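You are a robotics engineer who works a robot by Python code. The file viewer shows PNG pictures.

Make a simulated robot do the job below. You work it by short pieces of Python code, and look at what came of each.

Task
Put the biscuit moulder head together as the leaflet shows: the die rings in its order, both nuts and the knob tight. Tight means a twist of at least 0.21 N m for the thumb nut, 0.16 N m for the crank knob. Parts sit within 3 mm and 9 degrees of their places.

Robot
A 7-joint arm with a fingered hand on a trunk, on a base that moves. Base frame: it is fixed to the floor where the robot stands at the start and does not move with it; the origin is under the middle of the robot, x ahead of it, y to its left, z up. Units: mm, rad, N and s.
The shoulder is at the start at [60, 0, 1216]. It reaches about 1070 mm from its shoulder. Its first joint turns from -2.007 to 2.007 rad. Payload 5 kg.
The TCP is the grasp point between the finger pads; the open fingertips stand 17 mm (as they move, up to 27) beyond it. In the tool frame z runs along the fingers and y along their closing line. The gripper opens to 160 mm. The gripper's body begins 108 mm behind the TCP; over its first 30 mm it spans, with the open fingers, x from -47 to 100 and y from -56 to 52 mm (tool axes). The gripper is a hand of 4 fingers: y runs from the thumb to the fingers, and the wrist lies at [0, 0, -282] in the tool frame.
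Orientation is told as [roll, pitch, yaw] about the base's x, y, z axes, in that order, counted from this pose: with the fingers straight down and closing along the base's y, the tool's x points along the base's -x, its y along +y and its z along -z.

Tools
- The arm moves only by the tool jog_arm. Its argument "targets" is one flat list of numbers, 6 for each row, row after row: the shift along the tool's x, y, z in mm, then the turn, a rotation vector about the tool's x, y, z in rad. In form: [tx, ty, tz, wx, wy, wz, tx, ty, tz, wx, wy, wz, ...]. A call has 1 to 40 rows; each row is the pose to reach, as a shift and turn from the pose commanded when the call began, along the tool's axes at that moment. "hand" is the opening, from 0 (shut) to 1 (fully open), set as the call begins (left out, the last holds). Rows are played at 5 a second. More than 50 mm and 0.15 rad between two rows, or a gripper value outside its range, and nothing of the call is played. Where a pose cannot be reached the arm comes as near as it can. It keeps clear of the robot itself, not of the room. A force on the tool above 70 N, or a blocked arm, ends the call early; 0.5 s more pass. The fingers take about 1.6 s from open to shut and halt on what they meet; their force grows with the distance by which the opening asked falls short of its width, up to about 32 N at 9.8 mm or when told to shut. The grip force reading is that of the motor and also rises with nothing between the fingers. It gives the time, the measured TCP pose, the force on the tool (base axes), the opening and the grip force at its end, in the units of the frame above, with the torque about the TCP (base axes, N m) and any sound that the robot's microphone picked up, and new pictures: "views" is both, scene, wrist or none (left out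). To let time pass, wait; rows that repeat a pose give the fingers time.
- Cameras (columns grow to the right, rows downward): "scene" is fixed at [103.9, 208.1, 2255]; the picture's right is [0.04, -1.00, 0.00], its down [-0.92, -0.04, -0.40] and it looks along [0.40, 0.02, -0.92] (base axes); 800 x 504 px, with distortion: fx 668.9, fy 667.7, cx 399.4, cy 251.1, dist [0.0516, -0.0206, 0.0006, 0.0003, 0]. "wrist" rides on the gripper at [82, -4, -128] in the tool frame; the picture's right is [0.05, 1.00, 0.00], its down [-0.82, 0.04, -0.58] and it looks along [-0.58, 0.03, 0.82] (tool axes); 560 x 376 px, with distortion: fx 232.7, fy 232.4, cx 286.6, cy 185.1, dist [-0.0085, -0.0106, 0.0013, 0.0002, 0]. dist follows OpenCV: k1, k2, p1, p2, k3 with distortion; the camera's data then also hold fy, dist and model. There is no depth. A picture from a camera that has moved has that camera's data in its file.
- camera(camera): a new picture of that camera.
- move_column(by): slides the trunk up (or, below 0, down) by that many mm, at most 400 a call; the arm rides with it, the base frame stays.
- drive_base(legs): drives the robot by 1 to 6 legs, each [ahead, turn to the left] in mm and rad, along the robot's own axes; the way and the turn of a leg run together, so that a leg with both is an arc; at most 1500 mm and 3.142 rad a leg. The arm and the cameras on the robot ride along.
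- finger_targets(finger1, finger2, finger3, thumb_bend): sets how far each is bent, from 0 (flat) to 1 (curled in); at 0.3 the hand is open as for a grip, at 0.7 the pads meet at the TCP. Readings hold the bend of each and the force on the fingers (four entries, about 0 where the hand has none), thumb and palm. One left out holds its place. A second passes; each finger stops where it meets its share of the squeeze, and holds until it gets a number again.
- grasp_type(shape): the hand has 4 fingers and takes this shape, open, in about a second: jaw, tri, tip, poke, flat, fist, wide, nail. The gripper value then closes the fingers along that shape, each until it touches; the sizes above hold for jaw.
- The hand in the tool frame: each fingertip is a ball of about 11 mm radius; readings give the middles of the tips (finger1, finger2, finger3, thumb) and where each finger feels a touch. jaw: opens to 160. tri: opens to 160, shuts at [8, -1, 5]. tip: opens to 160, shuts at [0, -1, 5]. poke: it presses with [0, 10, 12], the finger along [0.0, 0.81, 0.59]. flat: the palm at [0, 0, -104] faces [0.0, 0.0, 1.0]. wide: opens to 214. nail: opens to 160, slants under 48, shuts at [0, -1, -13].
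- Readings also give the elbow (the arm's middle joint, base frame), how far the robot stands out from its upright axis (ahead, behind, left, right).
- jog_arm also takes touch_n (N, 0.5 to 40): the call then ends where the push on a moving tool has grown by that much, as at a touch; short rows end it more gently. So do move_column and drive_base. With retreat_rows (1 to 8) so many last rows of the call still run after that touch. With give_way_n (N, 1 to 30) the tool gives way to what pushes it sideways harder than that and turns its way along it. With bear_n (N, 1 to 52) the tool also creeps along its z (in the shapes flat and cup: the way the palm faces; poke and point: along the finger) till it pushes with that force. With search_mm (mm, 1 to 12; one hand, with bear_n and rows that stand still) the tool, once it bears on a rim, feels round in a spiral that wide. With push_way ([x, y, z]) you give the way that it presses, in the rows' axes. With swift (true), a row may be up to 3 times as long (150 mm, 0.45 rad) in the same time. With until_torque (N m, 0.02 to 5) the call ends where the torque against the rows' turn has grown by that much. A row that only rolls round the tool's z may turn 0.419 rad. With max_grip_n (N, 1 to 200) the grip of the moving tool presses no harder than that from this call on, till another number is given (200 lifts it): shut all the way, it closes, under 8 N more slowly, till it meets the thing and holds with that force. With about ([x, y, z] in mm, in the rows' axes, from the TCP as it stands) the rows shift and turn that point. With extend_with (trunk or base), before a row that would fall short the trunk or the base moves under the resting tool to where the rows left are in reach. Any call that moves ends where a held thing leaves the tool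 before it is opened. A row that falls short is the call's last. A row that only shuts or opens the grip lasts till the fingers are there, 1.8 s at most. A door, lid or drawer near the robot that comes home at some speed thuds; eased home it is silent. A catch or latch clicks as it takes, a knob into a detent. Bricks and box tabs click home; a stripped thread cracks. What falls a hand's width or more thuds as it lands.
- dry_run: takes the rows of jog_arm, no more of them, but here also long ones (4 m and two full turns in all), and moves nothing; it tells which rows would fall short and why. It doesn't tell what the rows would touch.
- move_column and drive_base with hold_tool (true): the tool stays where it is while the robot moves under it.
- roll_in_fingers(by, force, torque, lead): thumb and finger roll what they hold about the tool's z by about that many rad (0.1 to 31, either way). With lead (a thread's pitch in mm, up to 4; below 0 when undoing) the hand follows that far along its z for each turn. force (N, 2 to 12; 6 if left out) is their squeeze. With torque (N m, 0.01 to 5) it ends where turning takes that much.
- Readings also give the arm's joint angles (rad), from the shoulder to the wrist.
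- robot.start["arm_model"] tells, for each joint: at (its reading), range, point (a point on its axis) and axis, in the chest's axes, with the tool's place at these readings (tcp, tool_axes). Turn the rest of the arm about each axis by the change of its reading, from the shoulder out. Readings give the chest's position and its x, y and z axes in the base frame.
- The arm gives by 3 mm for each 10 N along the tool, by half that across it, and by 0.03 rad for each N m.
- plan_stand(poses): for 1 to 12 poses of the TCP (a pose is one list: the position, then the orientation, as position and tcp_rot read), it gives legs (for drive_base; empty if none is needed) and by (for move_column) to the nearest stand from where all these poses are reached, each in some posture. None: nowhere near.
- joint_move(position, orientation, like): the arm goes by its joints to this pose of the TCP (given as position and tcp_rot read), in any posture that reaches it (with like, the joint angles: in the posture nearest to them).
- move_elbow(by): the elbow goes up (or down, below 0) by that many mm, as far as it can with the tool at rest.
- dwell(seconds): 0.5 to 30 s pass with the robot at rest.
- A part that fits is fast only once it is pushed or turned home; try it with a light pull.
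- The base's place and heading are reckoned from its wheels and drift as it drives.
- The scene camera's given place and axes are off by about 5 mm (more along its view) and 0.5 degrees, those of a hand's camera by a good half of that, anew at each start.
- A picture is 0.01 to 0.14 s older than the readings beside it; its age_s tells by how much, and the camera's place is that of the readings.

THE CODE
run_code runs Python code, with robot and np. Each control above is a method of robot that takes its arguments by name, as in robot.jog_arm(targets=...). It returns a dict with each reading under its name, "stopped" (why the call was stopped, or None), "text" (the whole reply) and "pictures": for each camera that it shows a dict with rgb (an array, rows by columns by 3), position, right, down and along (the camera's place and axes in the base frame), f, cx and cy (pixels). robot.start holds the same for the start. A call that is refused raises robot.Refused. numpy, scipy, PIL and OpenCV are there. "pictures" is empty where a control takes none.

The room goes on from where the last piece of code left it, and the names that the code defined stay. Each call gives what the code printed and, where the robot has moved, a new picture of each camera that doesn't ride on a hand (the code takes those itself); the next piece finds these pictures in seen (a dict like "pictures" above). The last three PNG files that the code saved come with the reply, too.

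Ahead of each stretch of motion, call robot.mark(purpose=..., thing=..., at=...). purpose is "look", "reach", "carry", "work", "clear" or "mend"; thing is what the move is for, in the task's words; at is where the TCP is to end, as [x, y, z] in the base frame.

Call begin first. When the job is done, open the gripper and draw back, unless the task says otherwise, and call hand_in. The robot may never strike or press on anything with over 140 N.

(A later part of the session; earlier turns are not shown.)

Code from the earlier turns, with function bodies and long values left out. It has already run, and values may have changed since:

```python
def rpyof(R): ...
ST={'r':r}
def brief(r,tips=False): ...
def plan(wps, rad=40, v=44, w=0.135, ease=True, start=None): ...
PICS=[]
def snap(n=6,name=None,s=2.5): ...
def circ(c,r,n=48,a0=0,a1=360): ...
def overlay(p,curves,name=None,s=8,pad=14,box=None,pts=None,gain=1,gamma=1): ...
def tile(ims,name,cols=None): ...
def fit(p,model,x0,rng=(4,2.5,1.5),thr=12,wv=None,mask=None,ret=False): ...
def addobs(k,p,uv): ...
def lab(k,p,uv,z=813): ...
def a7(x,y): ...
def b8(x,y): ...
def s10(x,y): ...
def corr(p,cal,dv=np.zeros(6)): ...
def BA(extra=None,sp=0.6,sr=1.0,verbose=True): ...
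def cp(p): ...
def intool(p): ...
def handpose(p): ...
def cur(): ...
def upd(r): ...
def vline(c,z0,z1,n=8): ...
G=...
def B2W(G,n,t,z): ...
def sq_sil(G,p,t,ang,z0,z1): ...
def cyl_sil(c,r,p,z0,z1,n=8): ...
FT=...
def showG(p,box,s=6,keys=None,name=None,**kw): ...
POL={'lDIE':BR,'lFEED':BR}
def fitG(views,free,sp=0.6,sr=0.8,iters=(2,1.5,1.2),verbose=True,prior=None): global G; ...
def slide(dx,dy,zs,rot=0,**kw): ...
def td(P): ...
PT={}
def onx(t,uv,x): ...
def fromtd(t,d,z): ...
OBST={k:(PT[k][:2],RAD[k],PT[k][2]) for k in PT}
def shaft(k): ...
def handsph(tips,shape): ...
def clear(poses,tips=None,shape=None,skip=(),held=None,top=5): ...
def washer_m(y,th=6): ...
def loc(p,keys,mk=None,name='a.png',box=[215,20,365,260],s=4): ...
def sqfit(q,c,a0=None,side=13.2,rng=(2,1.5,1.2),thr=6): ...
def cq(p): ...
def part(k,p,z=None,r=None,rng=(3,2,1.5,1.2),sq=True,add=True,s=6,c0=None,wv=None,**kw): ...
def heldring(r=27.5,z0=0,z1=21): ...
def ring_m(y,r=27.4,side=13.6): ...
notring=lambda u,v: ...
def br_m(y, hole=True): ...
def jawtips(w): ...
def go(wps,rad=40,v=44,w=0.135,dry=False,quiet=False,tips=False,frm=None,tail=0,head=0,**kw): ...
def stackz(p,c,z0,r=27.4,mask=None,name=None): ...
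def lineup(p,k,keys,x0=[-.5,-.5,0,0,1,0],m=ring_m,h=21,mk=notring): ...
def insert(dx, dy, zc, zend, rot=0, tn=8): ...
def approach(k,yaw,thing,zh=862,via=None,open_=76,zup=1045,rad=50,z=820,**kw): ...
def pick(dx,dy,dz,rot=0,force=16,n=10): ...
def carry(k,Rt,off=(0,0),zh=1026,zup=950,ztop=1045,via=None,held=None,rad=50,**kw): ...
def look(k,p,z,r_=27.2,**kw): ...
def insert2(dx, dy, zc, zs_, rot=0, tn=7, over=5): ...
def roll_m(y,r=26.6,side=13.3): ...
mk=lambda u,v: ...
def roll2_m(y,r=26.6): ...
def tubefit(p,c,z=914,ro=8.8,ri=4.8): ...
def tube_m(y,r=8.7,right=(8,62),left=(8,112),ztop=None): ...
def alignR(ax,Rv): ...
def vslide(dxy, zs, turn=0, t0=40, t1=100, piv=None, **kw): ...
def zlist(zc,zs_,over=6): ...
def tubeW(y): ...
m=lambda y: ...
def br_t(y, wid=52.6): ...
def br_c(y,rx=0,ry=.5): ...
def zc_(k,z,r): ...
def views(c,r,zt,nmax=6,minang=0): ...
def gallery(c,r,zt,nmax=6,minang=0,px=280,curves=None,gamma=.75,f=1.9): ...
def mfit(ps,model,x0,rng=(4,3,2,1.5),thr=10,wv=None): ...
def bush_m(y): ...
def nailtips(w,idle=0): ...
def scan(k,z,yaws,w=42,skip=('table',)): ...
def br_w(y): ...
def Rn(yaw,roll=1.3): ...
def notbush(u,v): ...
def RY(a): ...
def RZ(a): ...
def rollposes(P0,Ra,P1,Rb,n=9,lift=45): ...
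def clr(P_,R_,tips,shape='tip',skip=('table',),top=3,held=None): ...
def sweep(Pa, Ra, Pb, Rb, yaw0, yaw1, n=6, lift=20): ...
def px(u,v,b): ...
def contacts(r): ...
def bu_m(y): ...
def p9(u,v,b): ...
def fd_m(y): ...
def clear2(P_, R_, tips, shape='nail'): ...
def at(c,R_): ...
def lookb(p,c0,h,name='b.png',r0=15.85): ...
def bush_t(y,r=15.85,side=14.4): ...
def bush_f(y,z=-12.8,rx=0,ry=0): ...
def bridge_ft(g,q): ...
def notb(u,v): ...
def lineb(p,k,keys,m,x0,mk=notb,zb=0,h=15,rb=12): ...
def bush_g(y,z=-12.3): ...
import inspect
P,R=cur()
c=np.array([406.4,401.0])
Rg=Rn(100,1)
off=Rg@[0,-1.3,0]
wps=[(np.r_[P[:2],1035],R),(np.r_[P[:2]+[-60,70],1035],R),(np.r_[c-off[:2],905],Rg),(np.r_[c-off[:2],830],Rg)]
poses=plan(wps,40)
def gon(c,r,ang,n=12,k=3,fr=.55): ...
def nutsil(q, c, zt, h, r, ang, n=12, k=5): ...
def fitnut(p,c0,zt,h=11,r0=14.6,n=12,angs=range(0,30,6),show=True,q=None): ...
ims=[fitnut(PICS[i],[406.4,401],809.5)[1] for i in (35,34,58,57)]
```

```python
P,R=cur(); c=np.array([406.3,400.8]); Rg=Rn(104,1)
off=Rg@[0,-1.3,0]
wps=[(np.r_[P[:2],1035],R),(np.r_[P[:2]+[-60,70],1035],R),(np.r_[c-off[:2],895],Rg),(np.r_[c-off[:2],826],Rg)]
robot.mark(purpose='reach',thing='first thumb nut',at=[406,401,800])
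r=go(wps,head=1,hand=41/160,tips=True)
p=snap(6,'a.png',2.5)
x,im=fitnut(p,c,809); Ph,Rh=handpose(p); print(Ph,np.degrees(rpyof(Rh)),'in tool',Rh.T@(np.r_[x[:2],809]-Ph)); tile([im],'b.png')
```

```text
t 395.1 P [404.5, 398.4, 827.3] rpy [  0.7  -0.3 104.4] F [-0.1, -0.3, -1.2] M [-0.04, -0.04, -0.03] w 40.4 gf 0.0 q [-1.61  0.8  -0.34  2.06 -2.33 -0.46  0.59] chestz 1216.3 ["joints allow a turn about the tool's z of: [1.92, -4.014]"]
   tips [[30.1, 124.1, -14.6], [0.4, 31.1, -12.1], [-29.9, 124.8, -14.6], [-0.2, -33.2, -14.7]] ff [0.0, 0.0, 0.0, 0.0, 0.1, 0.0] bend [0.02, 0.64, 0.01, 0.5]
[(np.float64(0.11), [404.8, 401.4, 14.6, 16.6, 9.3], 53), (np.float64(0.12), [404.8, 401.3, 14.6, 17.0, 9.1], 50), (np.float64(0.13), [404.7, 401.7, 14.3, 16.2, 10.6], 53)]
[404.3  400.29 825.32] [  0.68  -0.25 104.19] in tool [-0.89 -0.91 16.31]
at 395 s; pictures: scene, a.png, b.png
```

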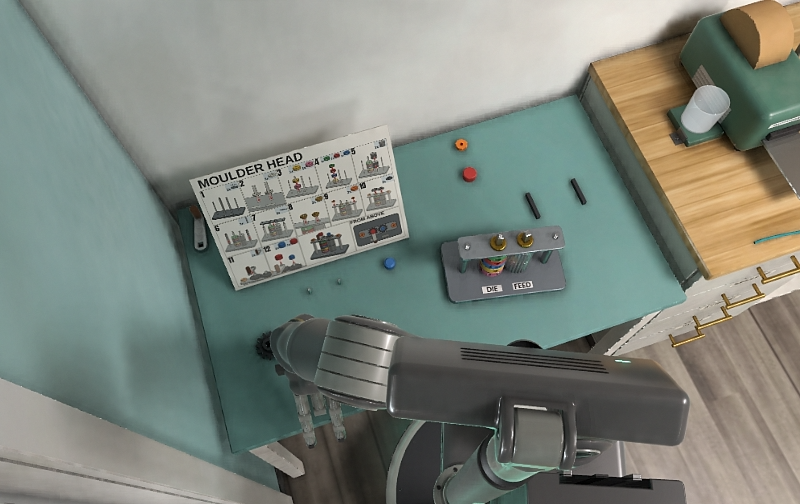

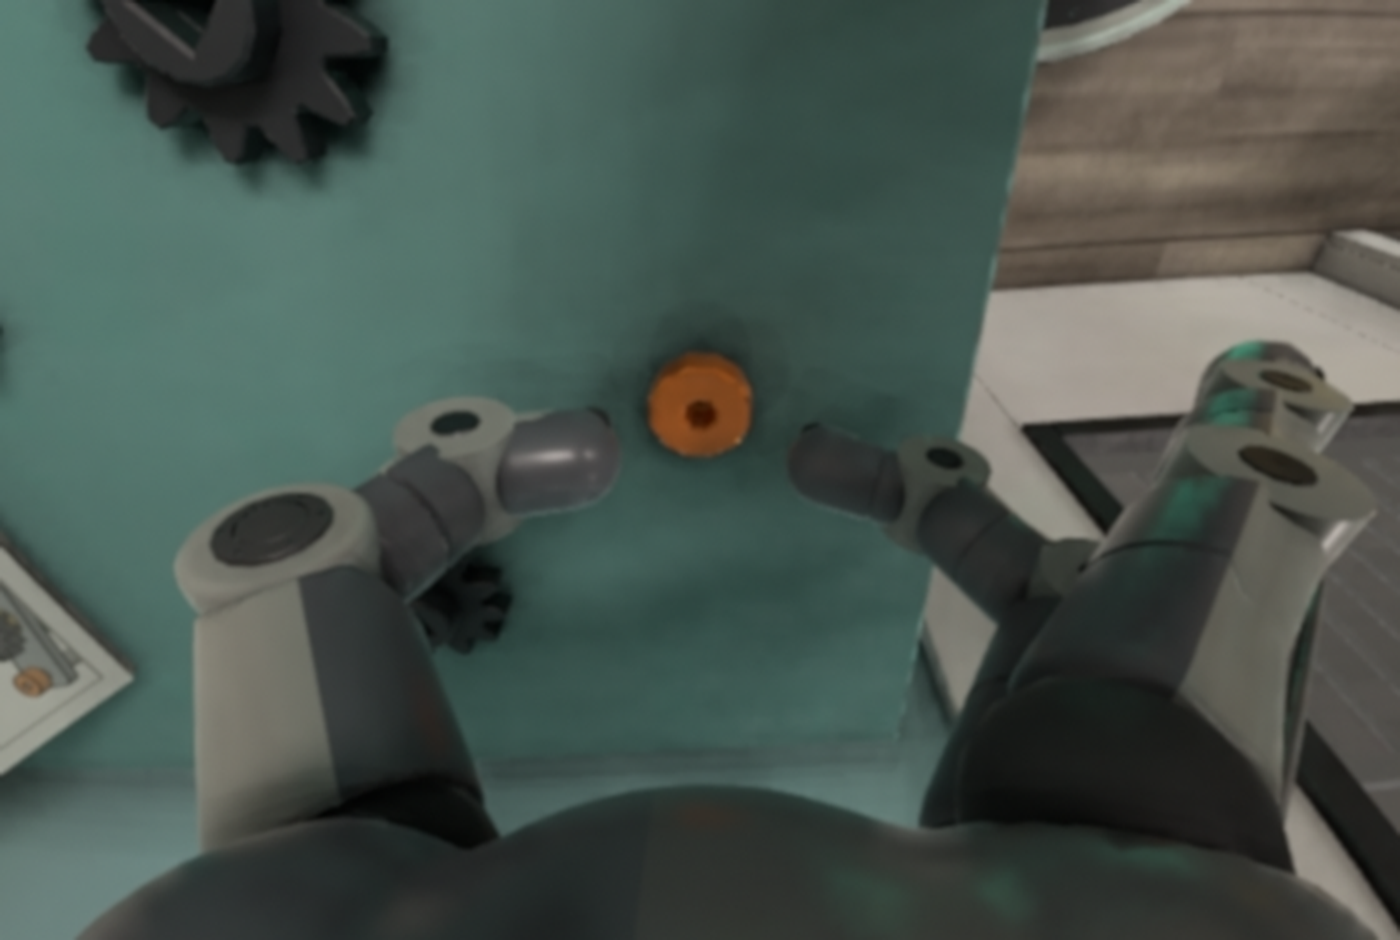

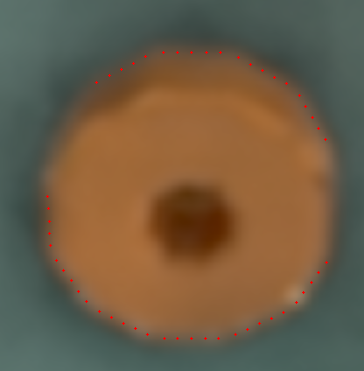

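```python
P,R=cur(); d=R@[-0.8,0.2,0]
r=vslide(d[:2],[8,15,20,23,25,26,27,28,29,30,31,32],touch_n=2.5); brief(r,True); contacts(r)
if r['stopped'] and r['position'][2]<802:
    r=slide(0,0,[0]*7,hand=0,max_grip_n=8); brief(r,True); contacts(r)
p=snap(6,'a.png',2.5)
```

```text
t 398.2 P [403.6, 401.2, 799.4] rpy [  0.7  -0.3 104.4] F [0.8, 0.0, 1.3] M [0.01, -0.03, 0.0] w 40.7 gf 0.1 q [-1.58  0.86 -0.3   2.03 -2.3  -0.41  0.54] chestz 1216.3 ['touch: [-, -, -, [-0.1, -33.1, -0.9]]', "joints allow a turn about the tool's z of: [2.269, -3.84]", "stopped in row 12: the force on the tool changed by as much as was asked; the commanded pose now lies on the row's line, as far along as the tool got"]
   tips [[30.1, 124.1, -14.6], [0.4, 31.1, -12.1], [-29.9, 124.8, -14.6], [-0.2, -33.2, -14.7]] ff [0.1, 0.2, 0.0, 0.0, 0.9, 0.0] bend [0.02, 0.64, 0.01, 0.5]
  finger 3 offset [ -0.25  -0.1  -13.8 ] down deg 89 at [435.65 409.52 799.9 ]
t 400.1 P [402.3, 401.9, 798.4] rpy [  0.7  -0.3 104.2] F [0.4, 0.1, 0.5] M [0.02, 0.03, 0.01] w 24.4 gf 8.1 q [-1.58  0.86 -0.29  2.04 -2.3  -0.41  0.54] chestz 1216.3 ['mean force: [0.02, 0.1, 0.47]', 'touch: [-, [0.4, 12.9, -12.0], -, [1.4, -15.2, -14.0]]', "joints allow a turn about the tool's z of: [2.269, -3.84]"]
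   tips [[29.8, 102.8, 0.9], [-0.4, 21.1, -11.4], [-28.9, 105.0, -1.1], [-0.7, -26.1, -13.1]] ff [0.0, 6.0, 0.1, 0.0, 5.9, 0.0] bend [0.2, 0.7, 0.18, 0.53]
  finger 1 offset [8.15 1.23 0.49] down deg -3 at [390.06 398.34 810.56]
  finger 3 offset [-10.04  -4.71   1.03] down deg -5 at [417.57 404.24 812.19]
at 400 s; pictures: scene, a.png
```

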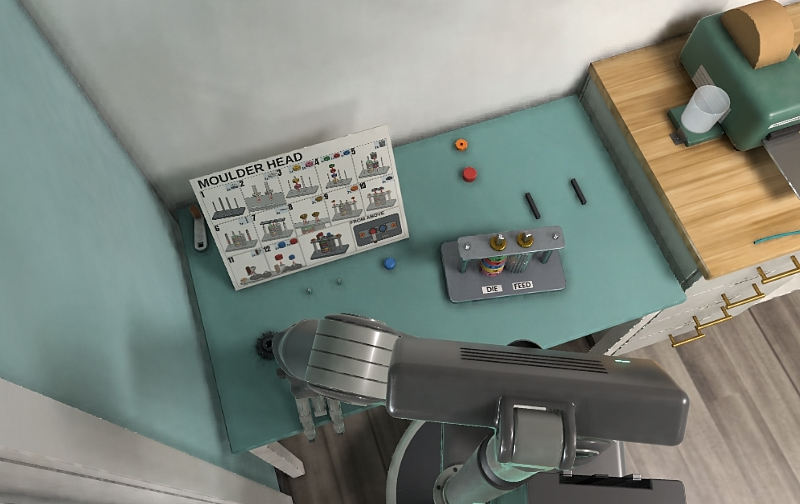

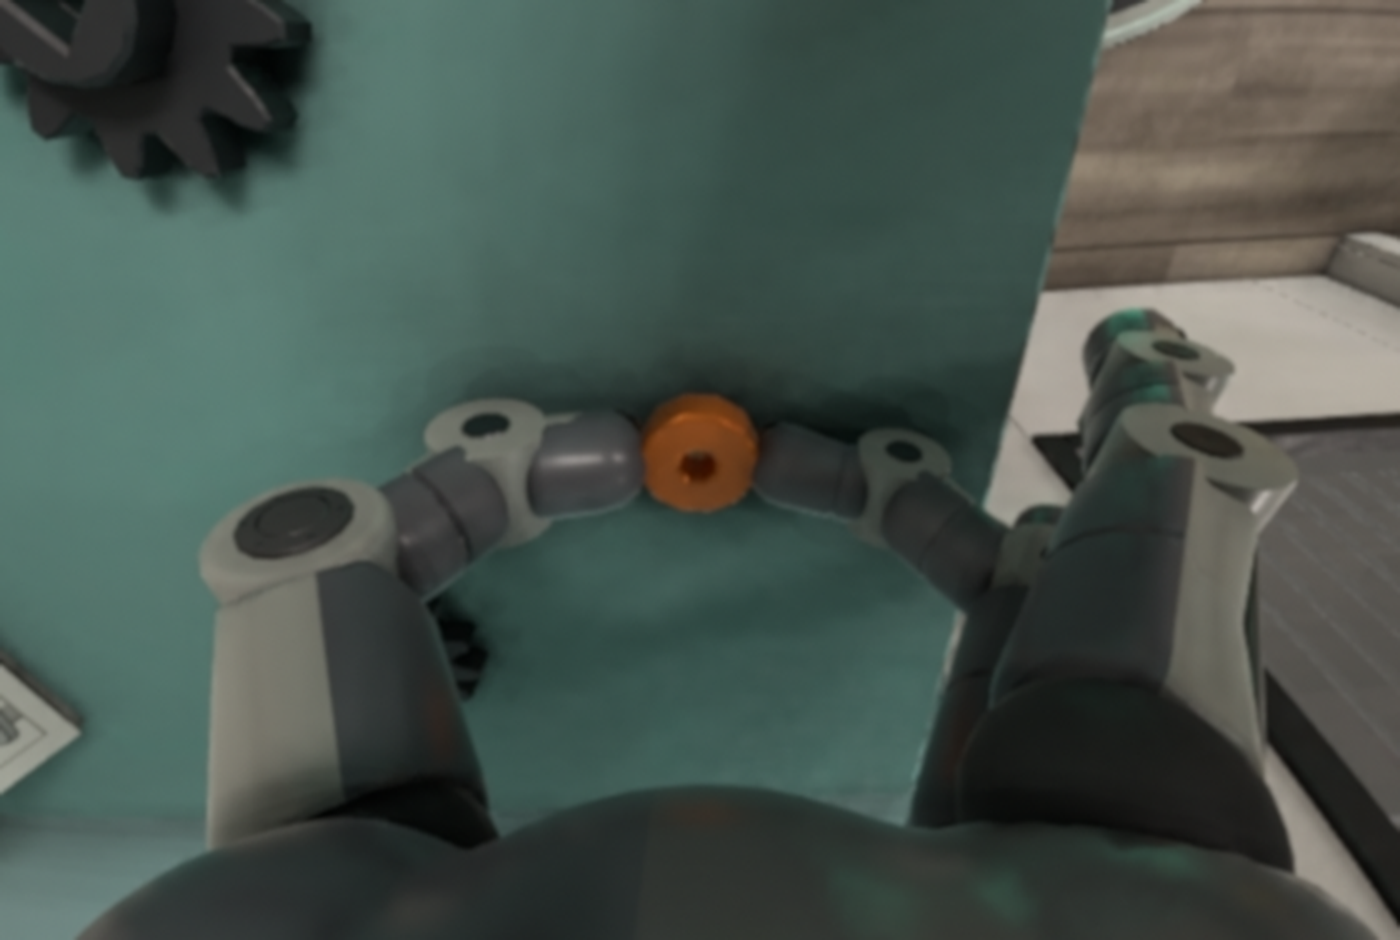

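```python
def innut(p,x0=(0,-1.3,-13,0),r=14.5,h=9.7,name=None,rh=4.3,n=12):
    t=intool(p)
    # tool frame: top face at z=x[2] (negative is up); camera on +x side
    X0,T0=gon([0,0,0],r,x0[3],n,5,.7); N=np.c_[T0[:,1],-T0[:,0]]; near=N[:,0]>0; keep=np.abs(N[:,0])>.45
    def m(y):
        X,T=gon([y[0],y[1],y[2]],r,y[3],n,5,.7); X[near,2]+=y[4]; a=circ([y[0],y[1],y[2]-.6],y[5],16)
        return np.vstack([X[keep],a[0]]),np.vstack([T[keep],a[1]])
    x,res,k=fit(t,m,[*x0,h,rh],rng=(4,2.5,1.5,1.2),thr=8); print('in hand',np.round(x,2),round(res,2),k)
    return x,overlay(t,[m(x)[0]],name,9,pad=14,gamma=.7)
x0,i0=innut(p)
robot.mark(purpose='carry',thing='first thumb nut',at=[678,94,960])
OBST.pop('nutL',None)
r=vslide([0,0],[-3,-8,-16]); brief(r,True); contacts(r)
p=snap(6); x1,i1=innut(p); tile([i0,i1],'b.png')
```

```text
in hand [  2.9   -0.91 -14.24   0.19   8.72   4.25] 0.1 64
t 401.2 P [403.4, 401.8, 813.7] rpy [  0.7  -0.3 104.2] F [0.4, -0.4, -0.4] M [0.0, 0.01, -0.02] w 24.4 gf 8.2 q [-1.6   0.82 -0.32  2.05 -2.31 -0.44  0.56] chestz 1216.3 ['touch: [-, [0.0, 12.9, -11.6], -, [0.7, -16.6, -14.0]]', "joints allow a turn about the tool's z of: [1.92, -4.014]"]
   tips [[30.4, 95.8, 4.3], [-0.4, 21.1, -11.4], [-29.7, 94.7, 4.8], [-0.7, -26.1, -13.1]] ff [0.0, 6.0, 0.1, 0.0, 6.1, 0.0] bend [0.26, 0.7, 0.27, 0.53]
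  finger 1 offset [8.05 1.62 0.09] down deg -1 at [391.05 398.62 825.47]
  finger 3 offset [-8.86 -3.68  1.02] down deg -6 at [419.86 405.16 827.48]
in hand [  2.28  -0.92 -13.39  -0.61   9.09   4.28] 0.11 64
at 401 s; pictures: scene, b.png
```

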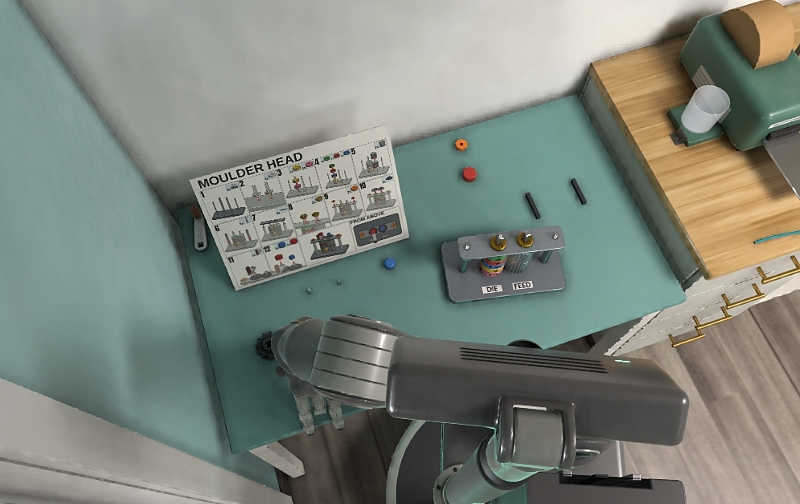

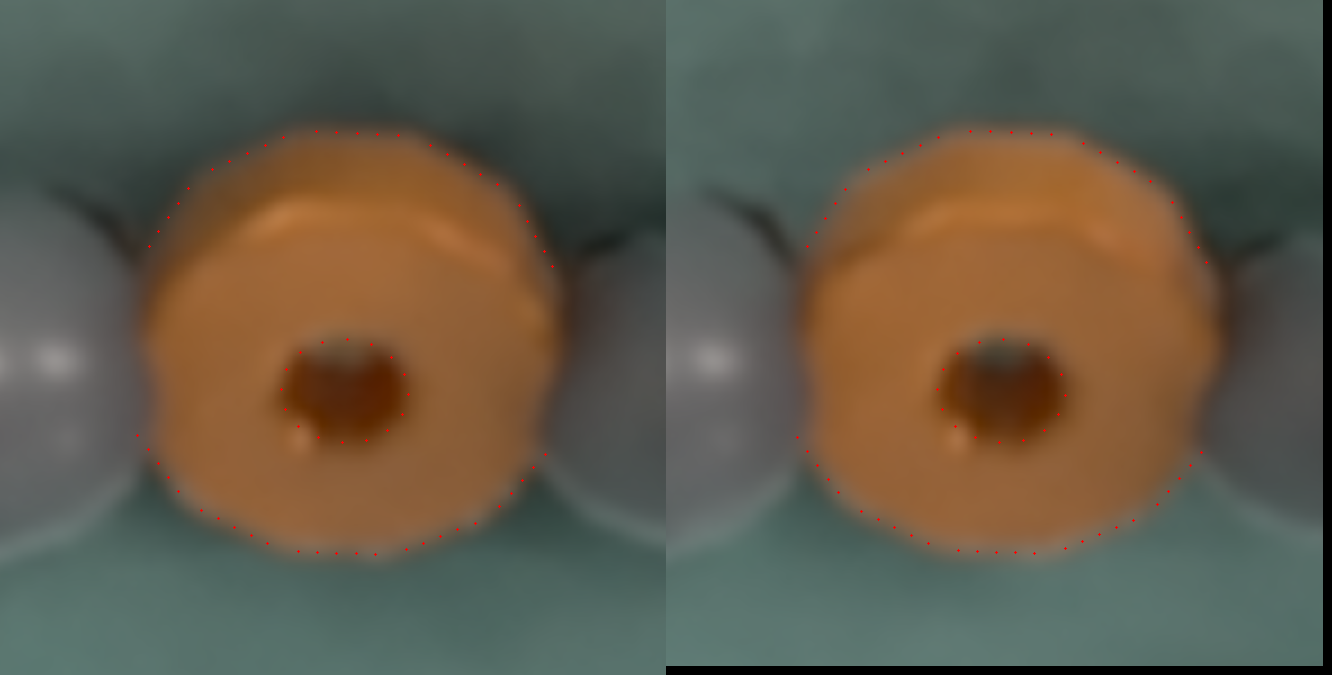

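```python
P,R=cur(); Rg=Rn(100,0.7); c=shaft('pL')[:2]; off=Rg@[1.8,-0.9,0]
wps=[(np.r_[P[:2],880],R),(np.r_[c-off[:2]+[-50,60],1020],Rg),(np.r_[c-off[:2],1020],Rg),(np.r_[c-off[:2],993],Rg)]
poses=plan(wps,40,v=40)
heldn=np.array([[11*np.cos(a)+2,11*np.sin(a),-6,5] for a in np.arange(8)*np.pi/4])
print(len(poses),clear(poses,held=heldn,skip=('table',),top=6))
print(clr(np.r_[c-off[:2],944],Rg,ST['r']['fingertips'],'nail',skip=('table','pL','sL','B8','B7'),top=5))
r=go(wps,v=40,tips=True); contacts(r)
p=snap(6,'a.png',2.5); x1,i1=innut(p); tile([i1,showG(p,[205,10,355,260],3.6,keys=['Dtop','stud','PLtop','PLsil','bridge'])],'b.png')
```

```text
15 [('pL', (32.4, 14, 36)), ('die', (41.5, 14, 30)), ('B8', (48.7, 14, 12)), ('B7', (48.9, 14, 37)), ('B6', (50.6, 14, 30)), ('bushD', (55.4, 14, 30))]
[('B6', 21.8, 12), ('stack', 37.0, 12), ('B5', 41.3, 12), ('bushD', 44.0, 12), ('die', 51.9, 4)]
t 404.7 P [678.7, 94.5, 992.9] rpy [  0.5  -0.2 100.4] F [0.1, 0.1, -0.3] M [-0.02, 0.01, -0.04] w 24.5 gf 8.7 q [-1.02  0.4  -0.77  2.23 -2.48 -0.79 -0.04] chestz 1216.3 ['touch: [-, [0.1, 12.9, -12.5], -, [-0.6, -16.3, -13.8]]', "joints allow a turn about the tool's z of: [3.316, -3.142]"]
   tips [[30.4, 95.8, 4.3], [-0.4, 21.1, -11.4], [-29.7, 94.7, 4.8], [-0.7, -26.1, -13.1]] ff [0.1, 5.8, 0.0, 0.0, 5.8, 0.0] bend [0.26, 0.7, 0.27, 0.53]
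  finger 1 offset [8.17 0.98 1.02] down deg -7 at [ 666.15   92.05 1005.52]
  finger 3 offset [-9.61 -1.87  0.79] down deg -5 at [ 694.76   98.   1006.56]
in hand [  1.56  -0.96 -12.61  -1.19   9.18   4.29] 0.2 65
at 405 s; pictures: scene, a.png, b.png
```

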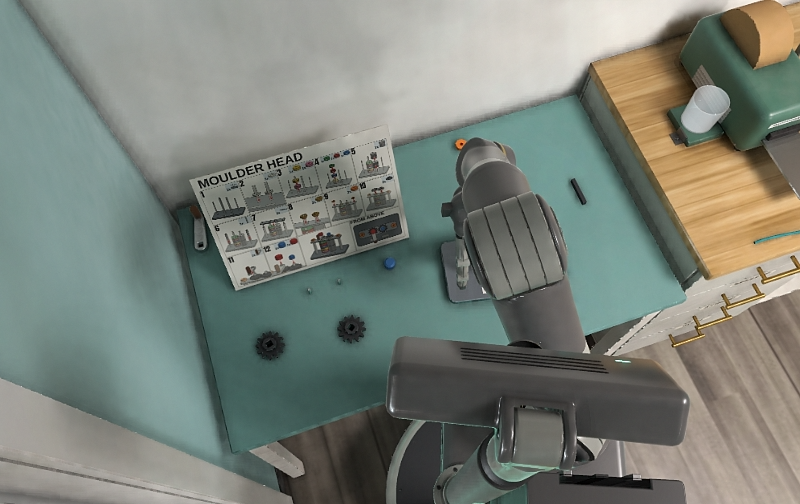

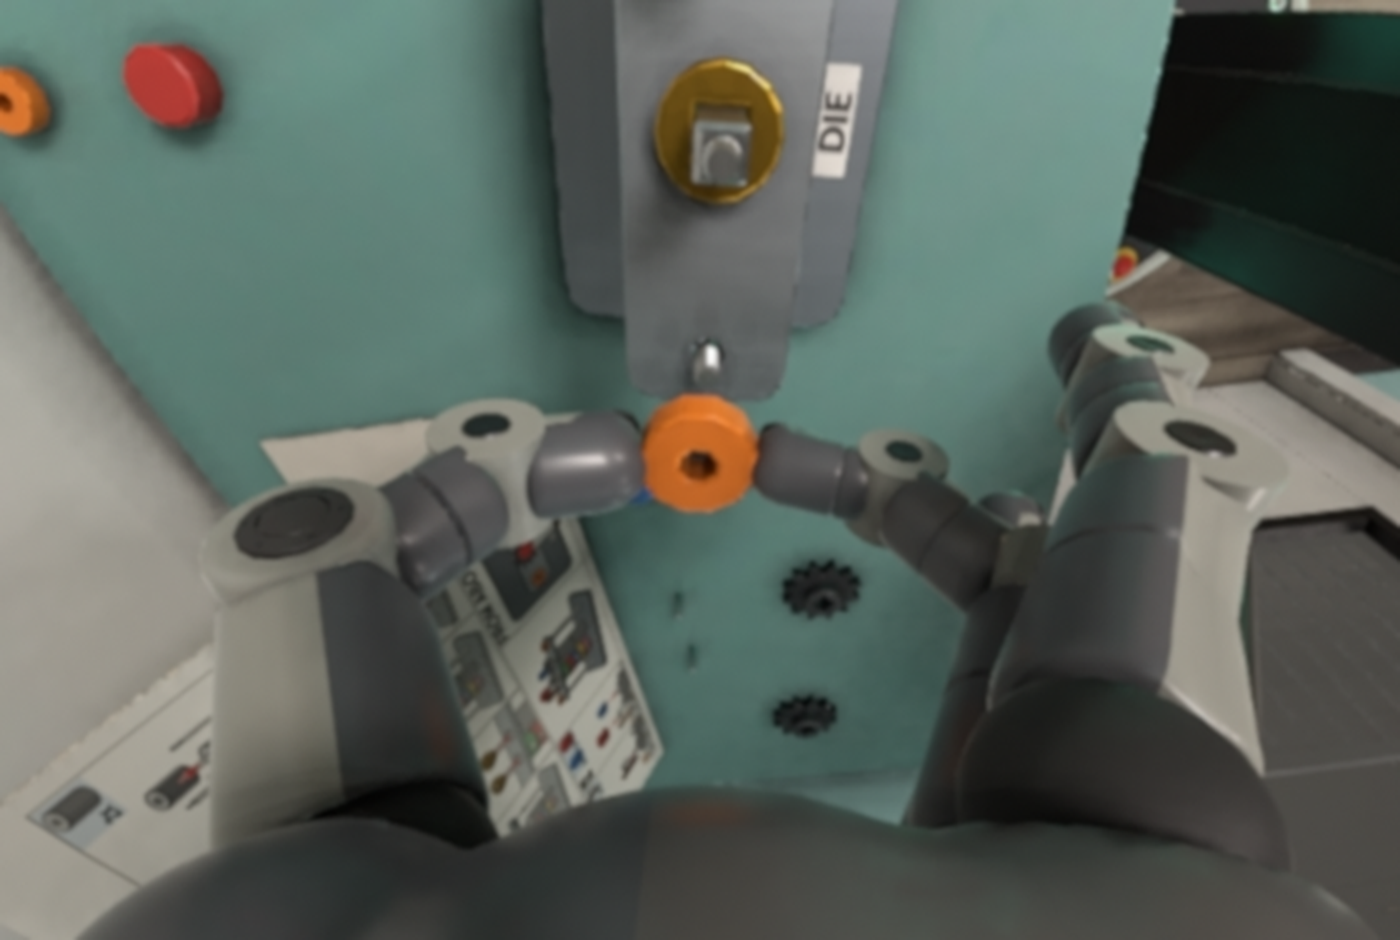

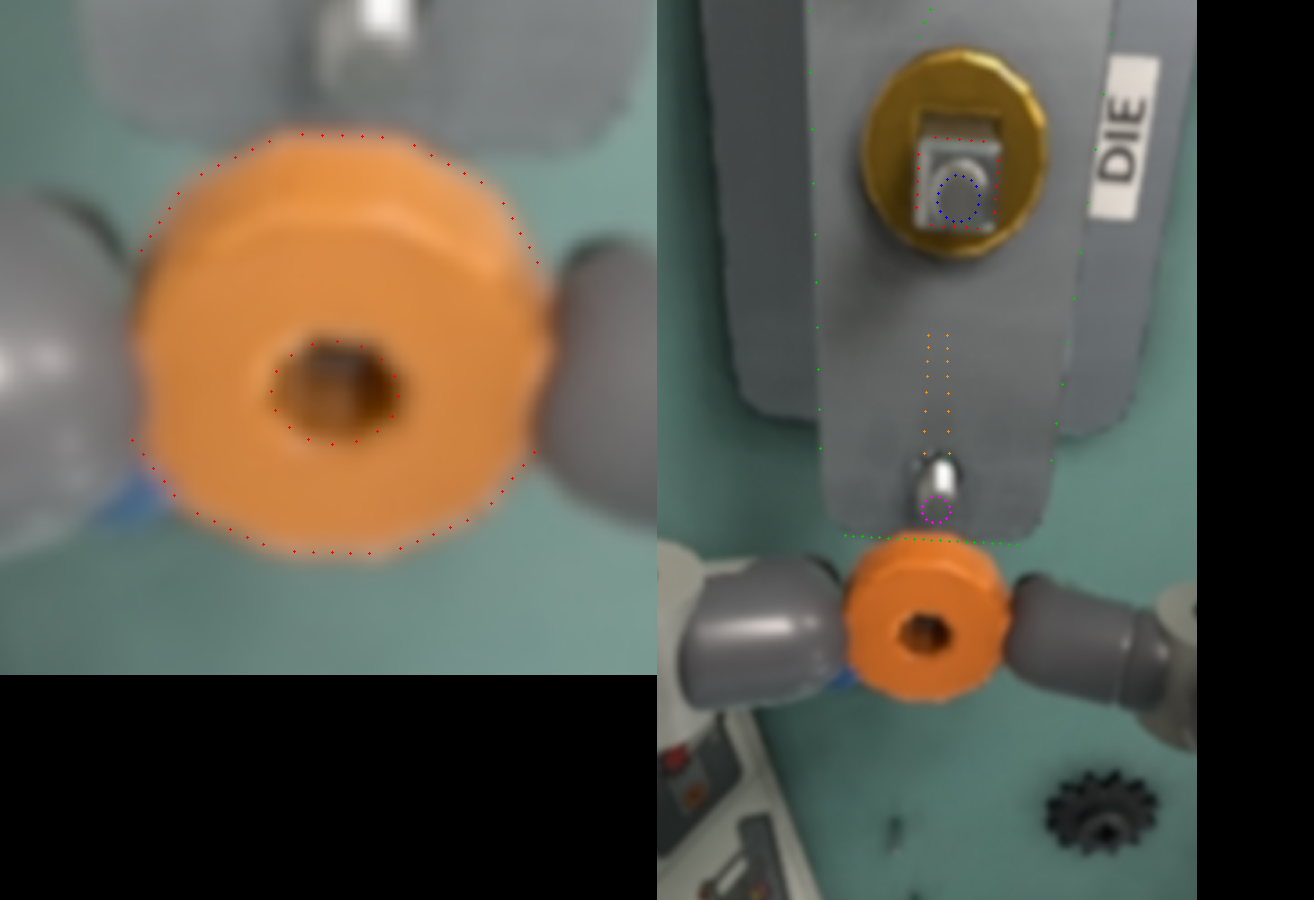

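```python
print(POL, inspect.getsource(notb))
FT['bD']=lambda G,q: circ(np.r_[B2W(G,G.get('bn',0),G['s']+G.get('bt',0),0)[:2],G.get('zb',948.3)],G.get('rb',16.5),40)
FT['bF']=lambda G,q: circ(np.r_[B2W(G,G.get('fn',0),-G['s']+G.get('ft',0),0)[:2],G.get('zb',948.3)],G.get('rb',16.5),40)
G.update(bn=0,bt=0,fn=0,ft=0,zb=948.3,rb=16.5)
POL['bD']=None;POL['bF']=None
p=PICS[-1]
mk=lambda u,v: v<157
fitG([(p,['lDIE','Dtop','bD','PLtop'],mk)],['bn','bt','rb'],sp=1.5,sr=1.5,iters=(3,2,1.5,1.2))
Ph,Rh=handpose(p); print(Ph,np.degrees(rpyof(Rh)),'post in tool',Rh.T@(shaft('pL')-Ph))
showG(p,[235,10,355,175],6,keys=['Dtop','stud','PLtop','bD','lDIE','bridge'],name='b.png',gamma=.8)
```

```text
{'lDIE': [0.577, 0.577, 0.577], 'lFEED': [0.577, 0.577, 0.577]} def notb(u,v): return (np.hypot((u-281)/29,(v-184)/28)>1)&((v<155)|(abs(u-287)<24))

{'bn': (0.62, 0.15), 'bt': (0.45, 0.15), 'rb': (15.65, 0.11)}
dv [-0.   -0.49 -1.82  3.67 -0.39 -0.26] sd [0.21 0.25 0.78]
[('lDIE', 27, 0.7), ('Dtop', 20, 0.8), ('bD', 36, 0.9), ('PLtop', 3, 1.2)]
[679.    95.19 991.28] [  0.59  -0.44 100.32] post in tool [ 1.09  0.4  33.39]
at 405 s; pictures: b.png
```

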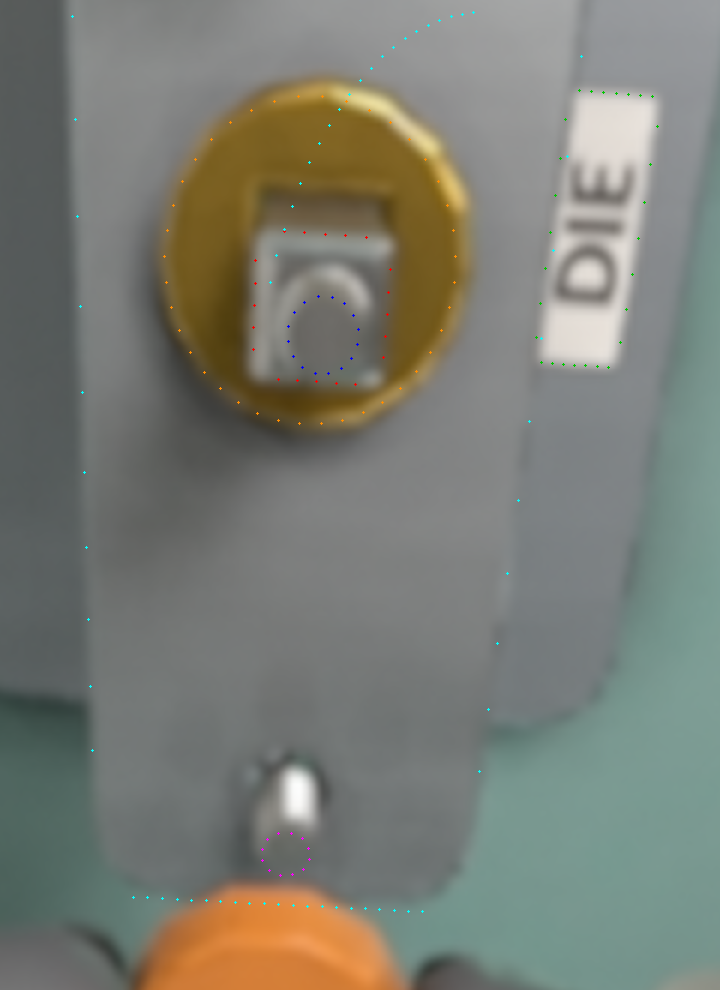

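```python
dxy=(shaft('pL')-(Ph+Rh@[1.6,-0.96,-1]))[:2]; print(dxy)
r=vslide(dxy,[8,16,23,28,30,31.5,33,34,35,36,37,38,39,40,41,42],touch_n=3); brief(r,True); contacts(r)
p=snap(6,'a.png',2.5); x1,i1=innut(p)
mk2=lambda u,v: v<150
fitG([(p,['lDIE','Dtop','bD'],mk2)],[],sp=1.5,sr=1.5,iters=(3,2,1.5,1.2))
Ph,Rh=handpose(p); print(Ph,np.degrees(rpyof(Rh)),'post in tool',Rh.T@(shaft('pL')-Ph))
tile([i1,showG(p,[225,0,365,215],4.5,keys=['Dtop','stud','PLtop','bD','lDIE'],gamma=.8)],'b.png')
```

```text
[-1.82  0.45]
t 408.4 P [677.0, 95.8, 951.3] rpy [  0.4  -0.1 100.4] F [0.2, -1.1, -0.2] M [0.01, -0.03, 0.0] w 24.5 gf 7.9 q [-0.95  0.49 -0.68  2.25 -2.4  -0.69 -0.16] chestz 1216.3 ['touch: [-, [0.1, 12.4, -13.0], -, [0.1, -15.9, -14.1]]', "joints allow a turn about the tool's z of: [3.491, -3.142]"]
   tips [[30.4, 95.8, 4.3], [-0.4, 21.1, -11.4], [-29.7, 94.7, 4.8], [-0.7, -26.1, -13.1]] ff [0.0, 5.9, 0.0, 0.0, 5.7, 0.0] bend [0.26, 0.7, 0.27, 0.53]
  finger 1 offset [8.66 1.07 1.54] down deg -10 at [664.92  93.46 964.39]
  finger 3 offset [-9.88 -2.63  1.07] down deg -6 at [692.76  98.56 965.29]
in hand [  2.52  -0.99 -13.76  -1.01   8.57   4.25] 0.11 63
{}
dv [ 0.9  -0.49 -2.91  1.04  4.68 -0.76] sd [0.13 0.14 0.4 ]
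[('lDIE', 17, 0.6), ('Dtop', 17, 0.4), ('bD', 34, 0.8)]
[677.31  96.15 948.52] [  0.71  -0.33 100.23] post in tool [ 2.02 -0.64 -9.39]
at 408 s; pictures: scene, a.png, b.png
```

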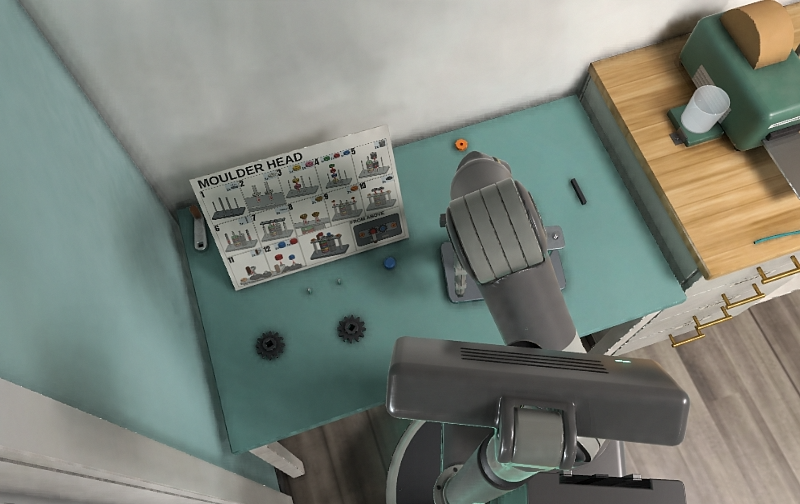

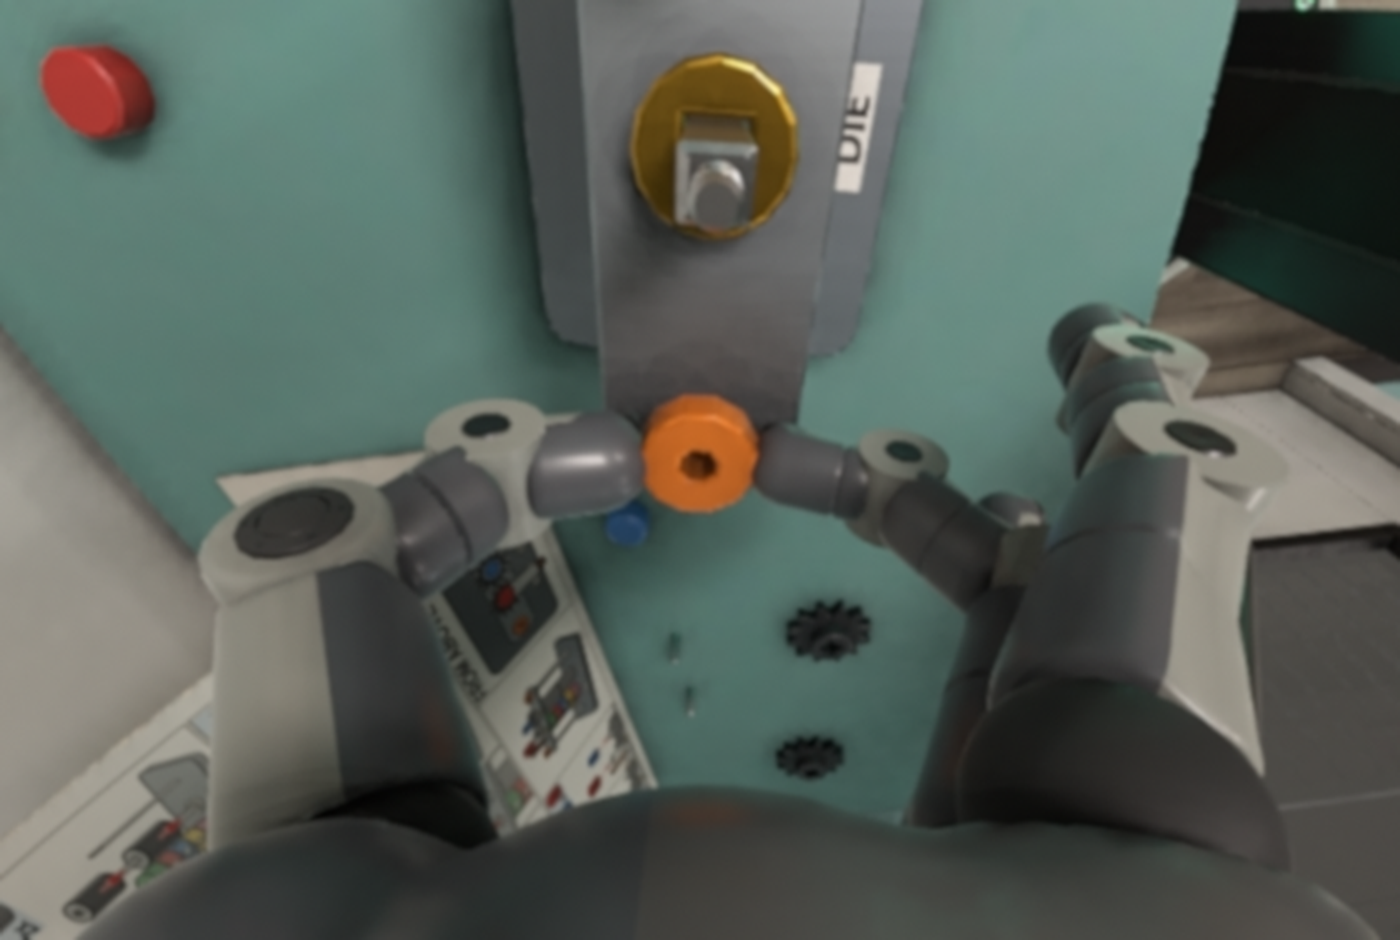

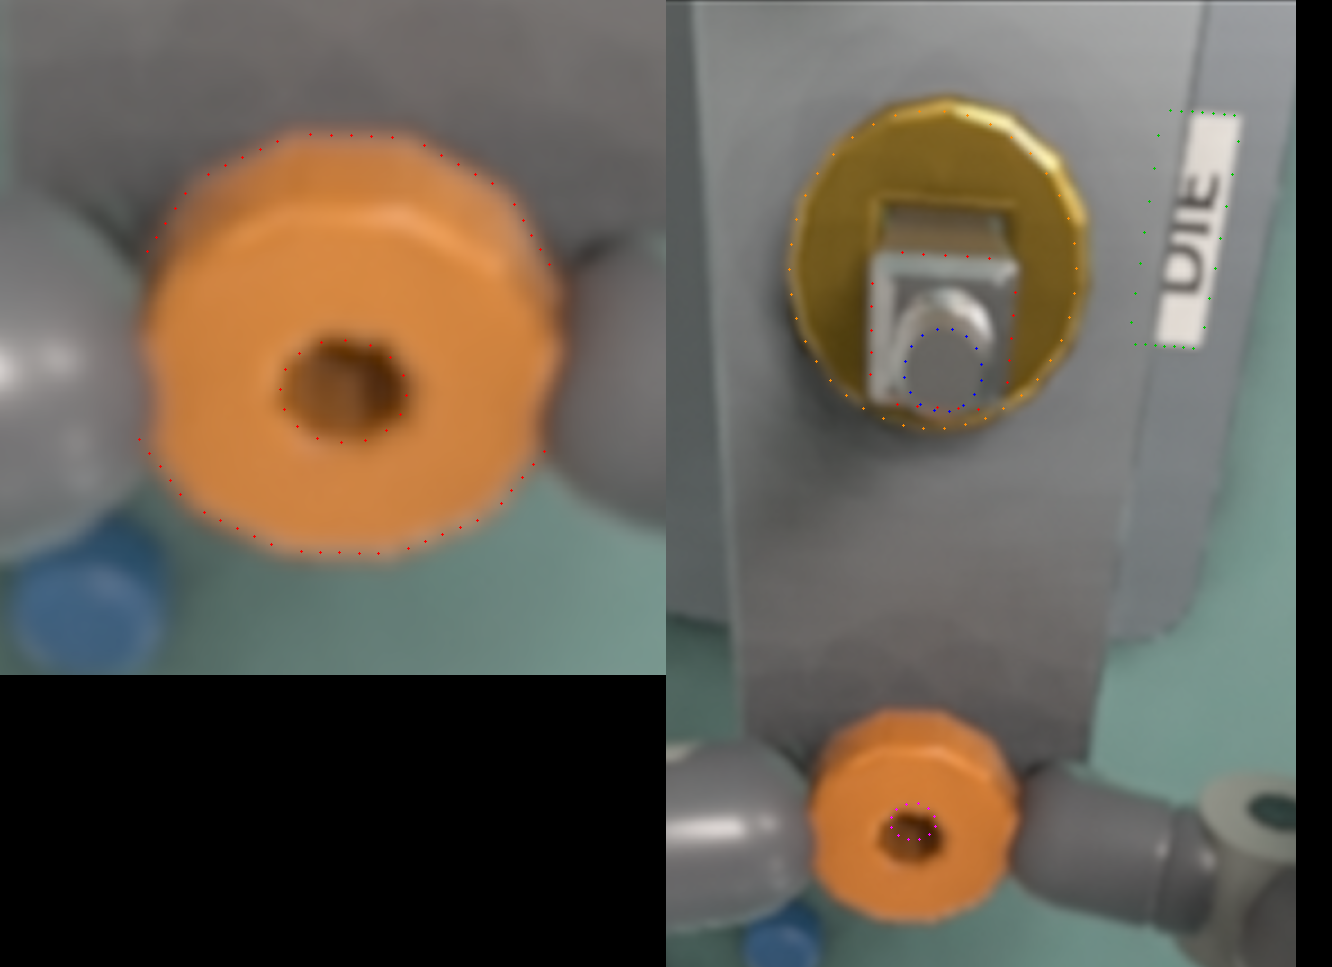

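```python
r=vslide([0,0],[1,2,3,4,5,6,7,8,9],touch_n=2.5); brief(r,True); contacts(r)
p=snap(6); x1,i1=innut(p)
fitG([(p,['lDIE','Dtop','bD'],mk2)],[],sp=1.5,sr=1.5,iters=(3,2,1.5,1.2))
Ph,Rh=handpose(p); print(Ph,np.degrees(rpyof(Rh)),'post in tool',Rh.T@(shaft('pL')-Ph))
tile([i1,showG(p,[225,0,365,215],4.5,keys=['Dtop','stud','PLtop','bD','lDIE'],gamma=.8)],'b.png')
```

```text
t 409.7 P [677.3, 95.2, 949.3] rpy [  0.5  -0.1 100.4] F [0.9, -1.0, -1.2] M [0.05, -0.03, 0.01] w 24.1 gf 7.7 q [-0.95  0.49 -0.68  2.25 -2.39 -0.68 -0.17] chestz 1216.3 ['touch: [-, [0.1, 13.1, -12.1], -, [-0.1, -16.2, -14.3]]', "joints allow a turn about the tool's z of: [3.491, -3.142]", "stopped in row 4: the force on the tool changed by as much as was asked; the commanded pose now lies on the row's line, as far along as the tool got"]
   tips [[30.4, 95.8, 4.3], [-0.4, 21.1, -11.4], [-29.7, 94.7, 4.8], [-0.7, -26.1, -13.1]] ff [0.0, 5.8, 0.1, 0.0, 6.3, 0.0] bend [0.26, 0.7, 0.27, 0.53]
  finger 1 offset [7.97 0.95 0.63] down deg -4 at [664.54  92.74 961.52]
  finger 3 offset [-9.62 -2.37  1.29] down deg -7 at [693.35  98.21 963.45]
in hand [  2.98  -0.93 -13.81  -0.15   8.31   4.27] 0.1 63
{}
dv [ 1.2  -0.98 -2.88 -0.98  1.72  0.2 ] sd [0.12 0.19 0.41]
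[('lDIE', 17, 0.5), ('Dtop', 10, 0.5), ('bD', 34, 0.8)]
[676.53  96.42 945.85] [  0.73  -0.2  100.28] post in tool [  2.44  -1.31 -12.06]
at 410 s; pictures: scene, b.png
```

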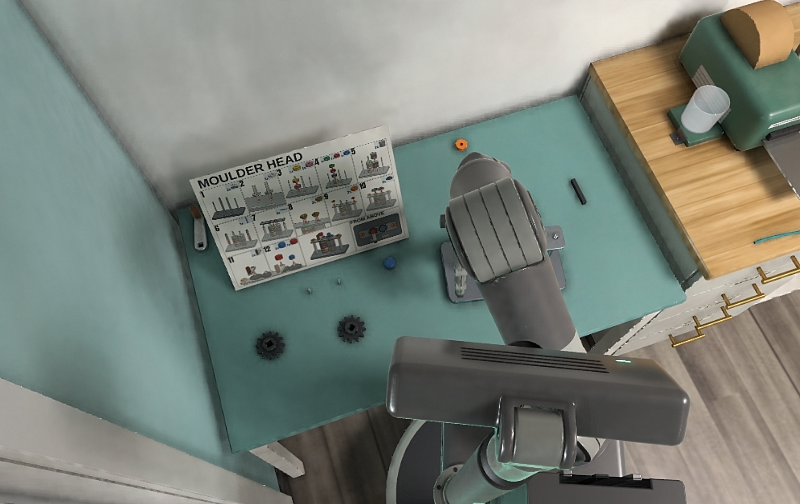

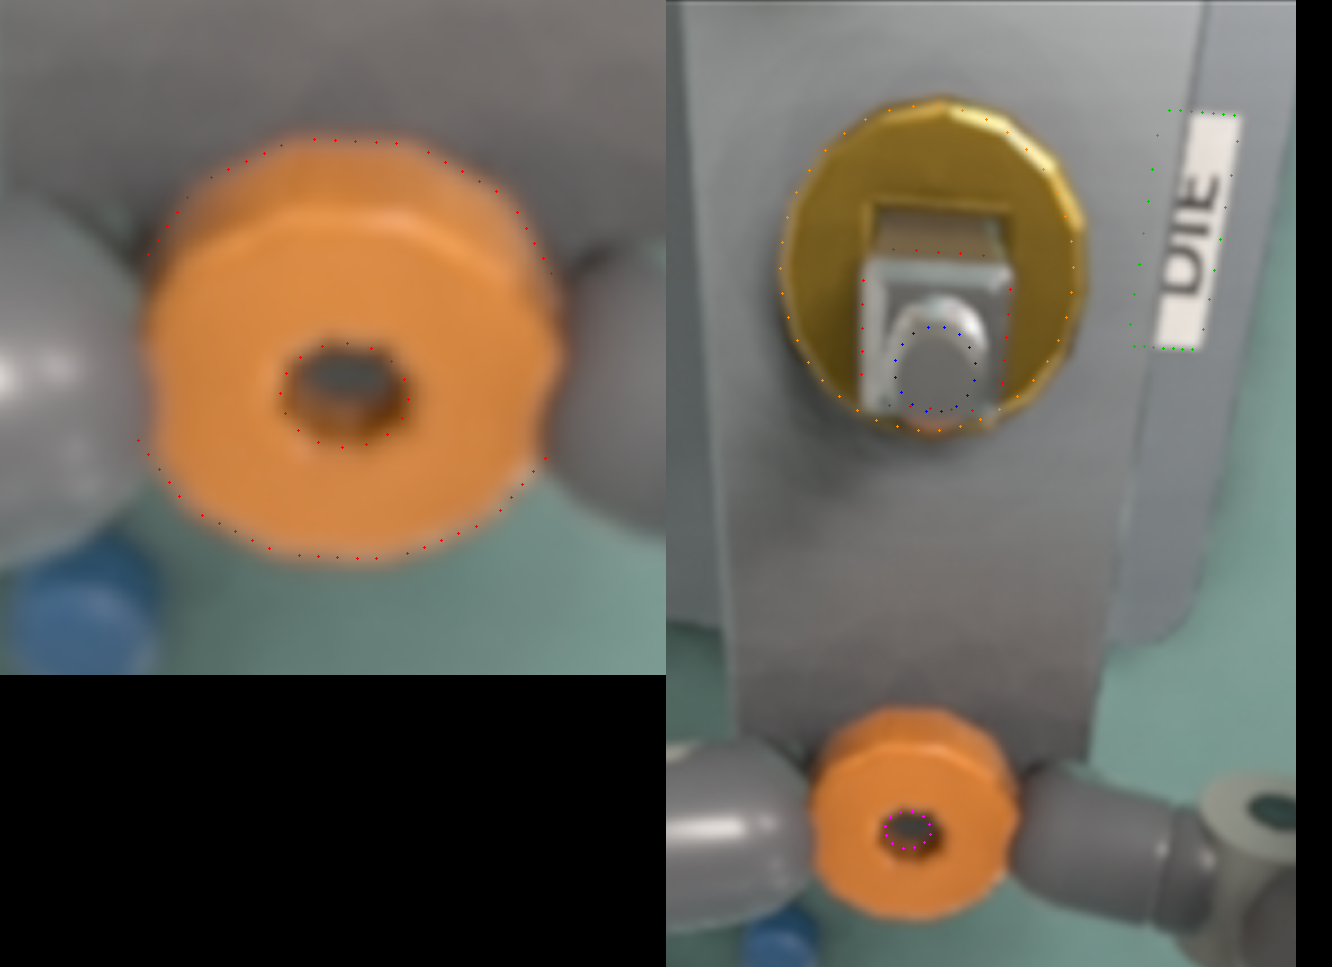

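```python
robot.mark(purpose='work',thing='first thumb nut',at=[677,95,945])
r=robot.roll_in_fingers(by=6.3,force=6,torque=0.26,lead=2.0); upd(r); print(r['text'])
p=snap(6,'a.png',2.5); x1,i1=innut(p)
fitG([(p,['lDIE','Dtop','bD'],mk2)],[],sp=1.5,sr=1.5,iters=(3,2,1.5,1.2))
Ph,Rh=handpose(p); print(Ph,np.degrees(rpyof(Rh)),'post in tool',Rh.T@(shaft('pL')-Ph))
tile([i1,showG(p,[225,0,365,215],4.5,keys=['Dtop','stud','PLtop','bD','lDIE'],gamma=.8)],'b.png')
```

```text
t: 424.4
position: [686.9, 97.5, 952.3]
tcp_rot: [0.0, 0.028, 0.339]
wrist_force: [3.2, 2.2, 0.3]
mean force: [2.83, 2.47, 0.19]
moment: [-0.1, 0.11, 0.19]
gripper_width: 34.5
finger_force: 0.0
shape: nail
bend: [0.03, 0.66, 0.02, 0.5]
finger forces: [0.0, 0.0, 0.0, 0.0, 3.3, 0.0]
fingertips: [[29.4, 123.1, -12.4], [0.3, 27.4, -11.0], [-29.8, 122.9, -12.7], [-0.5, -32.6, -14.2]]
touch: [-, -, -, [12.6, -62.8, -34.8]]
joint angles: [-1.154, 0.635, -0.939, 2.206, -2.115, -0.848, 1.107]
elbow: [423.8, 170.4, 1513.4]
trunk travel left (down, up): [-826.0, 164.0]
robot x, y, heading: [235.3, -47.7, 0.01]
stands out: [520.0, 302.0, 345.0, 345.0]
chest position: [235.6, -42.6, 1216.4]
chest axes: [[1.0, 0.0049, -0.0003], [-0.0049, 1.0, -0.0003], [0.0003, 0.0003, 1.0]]
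fingers rolled: 1.117
strokes: 3
stopped: the twist at the wrist rose to the torque asked for
in hand [ 11.4   -0.4  -27.02 -12.07   8.46   4.77] 0.18 23
{}
dv [ 0.89 -0.86 -1.35  0.81 -2.67 -0.32] sd [0.58 0.39 0.49]
[('lDIE', 28, 0.5), ('bD', 17, 0.8)]
[685.73  97.53 948.83] [-0.11  1.44 19.38] post in tool [ 8.22 -0.69 -8.85]
at 424 s; pictures: scene, a.png, b.png
```

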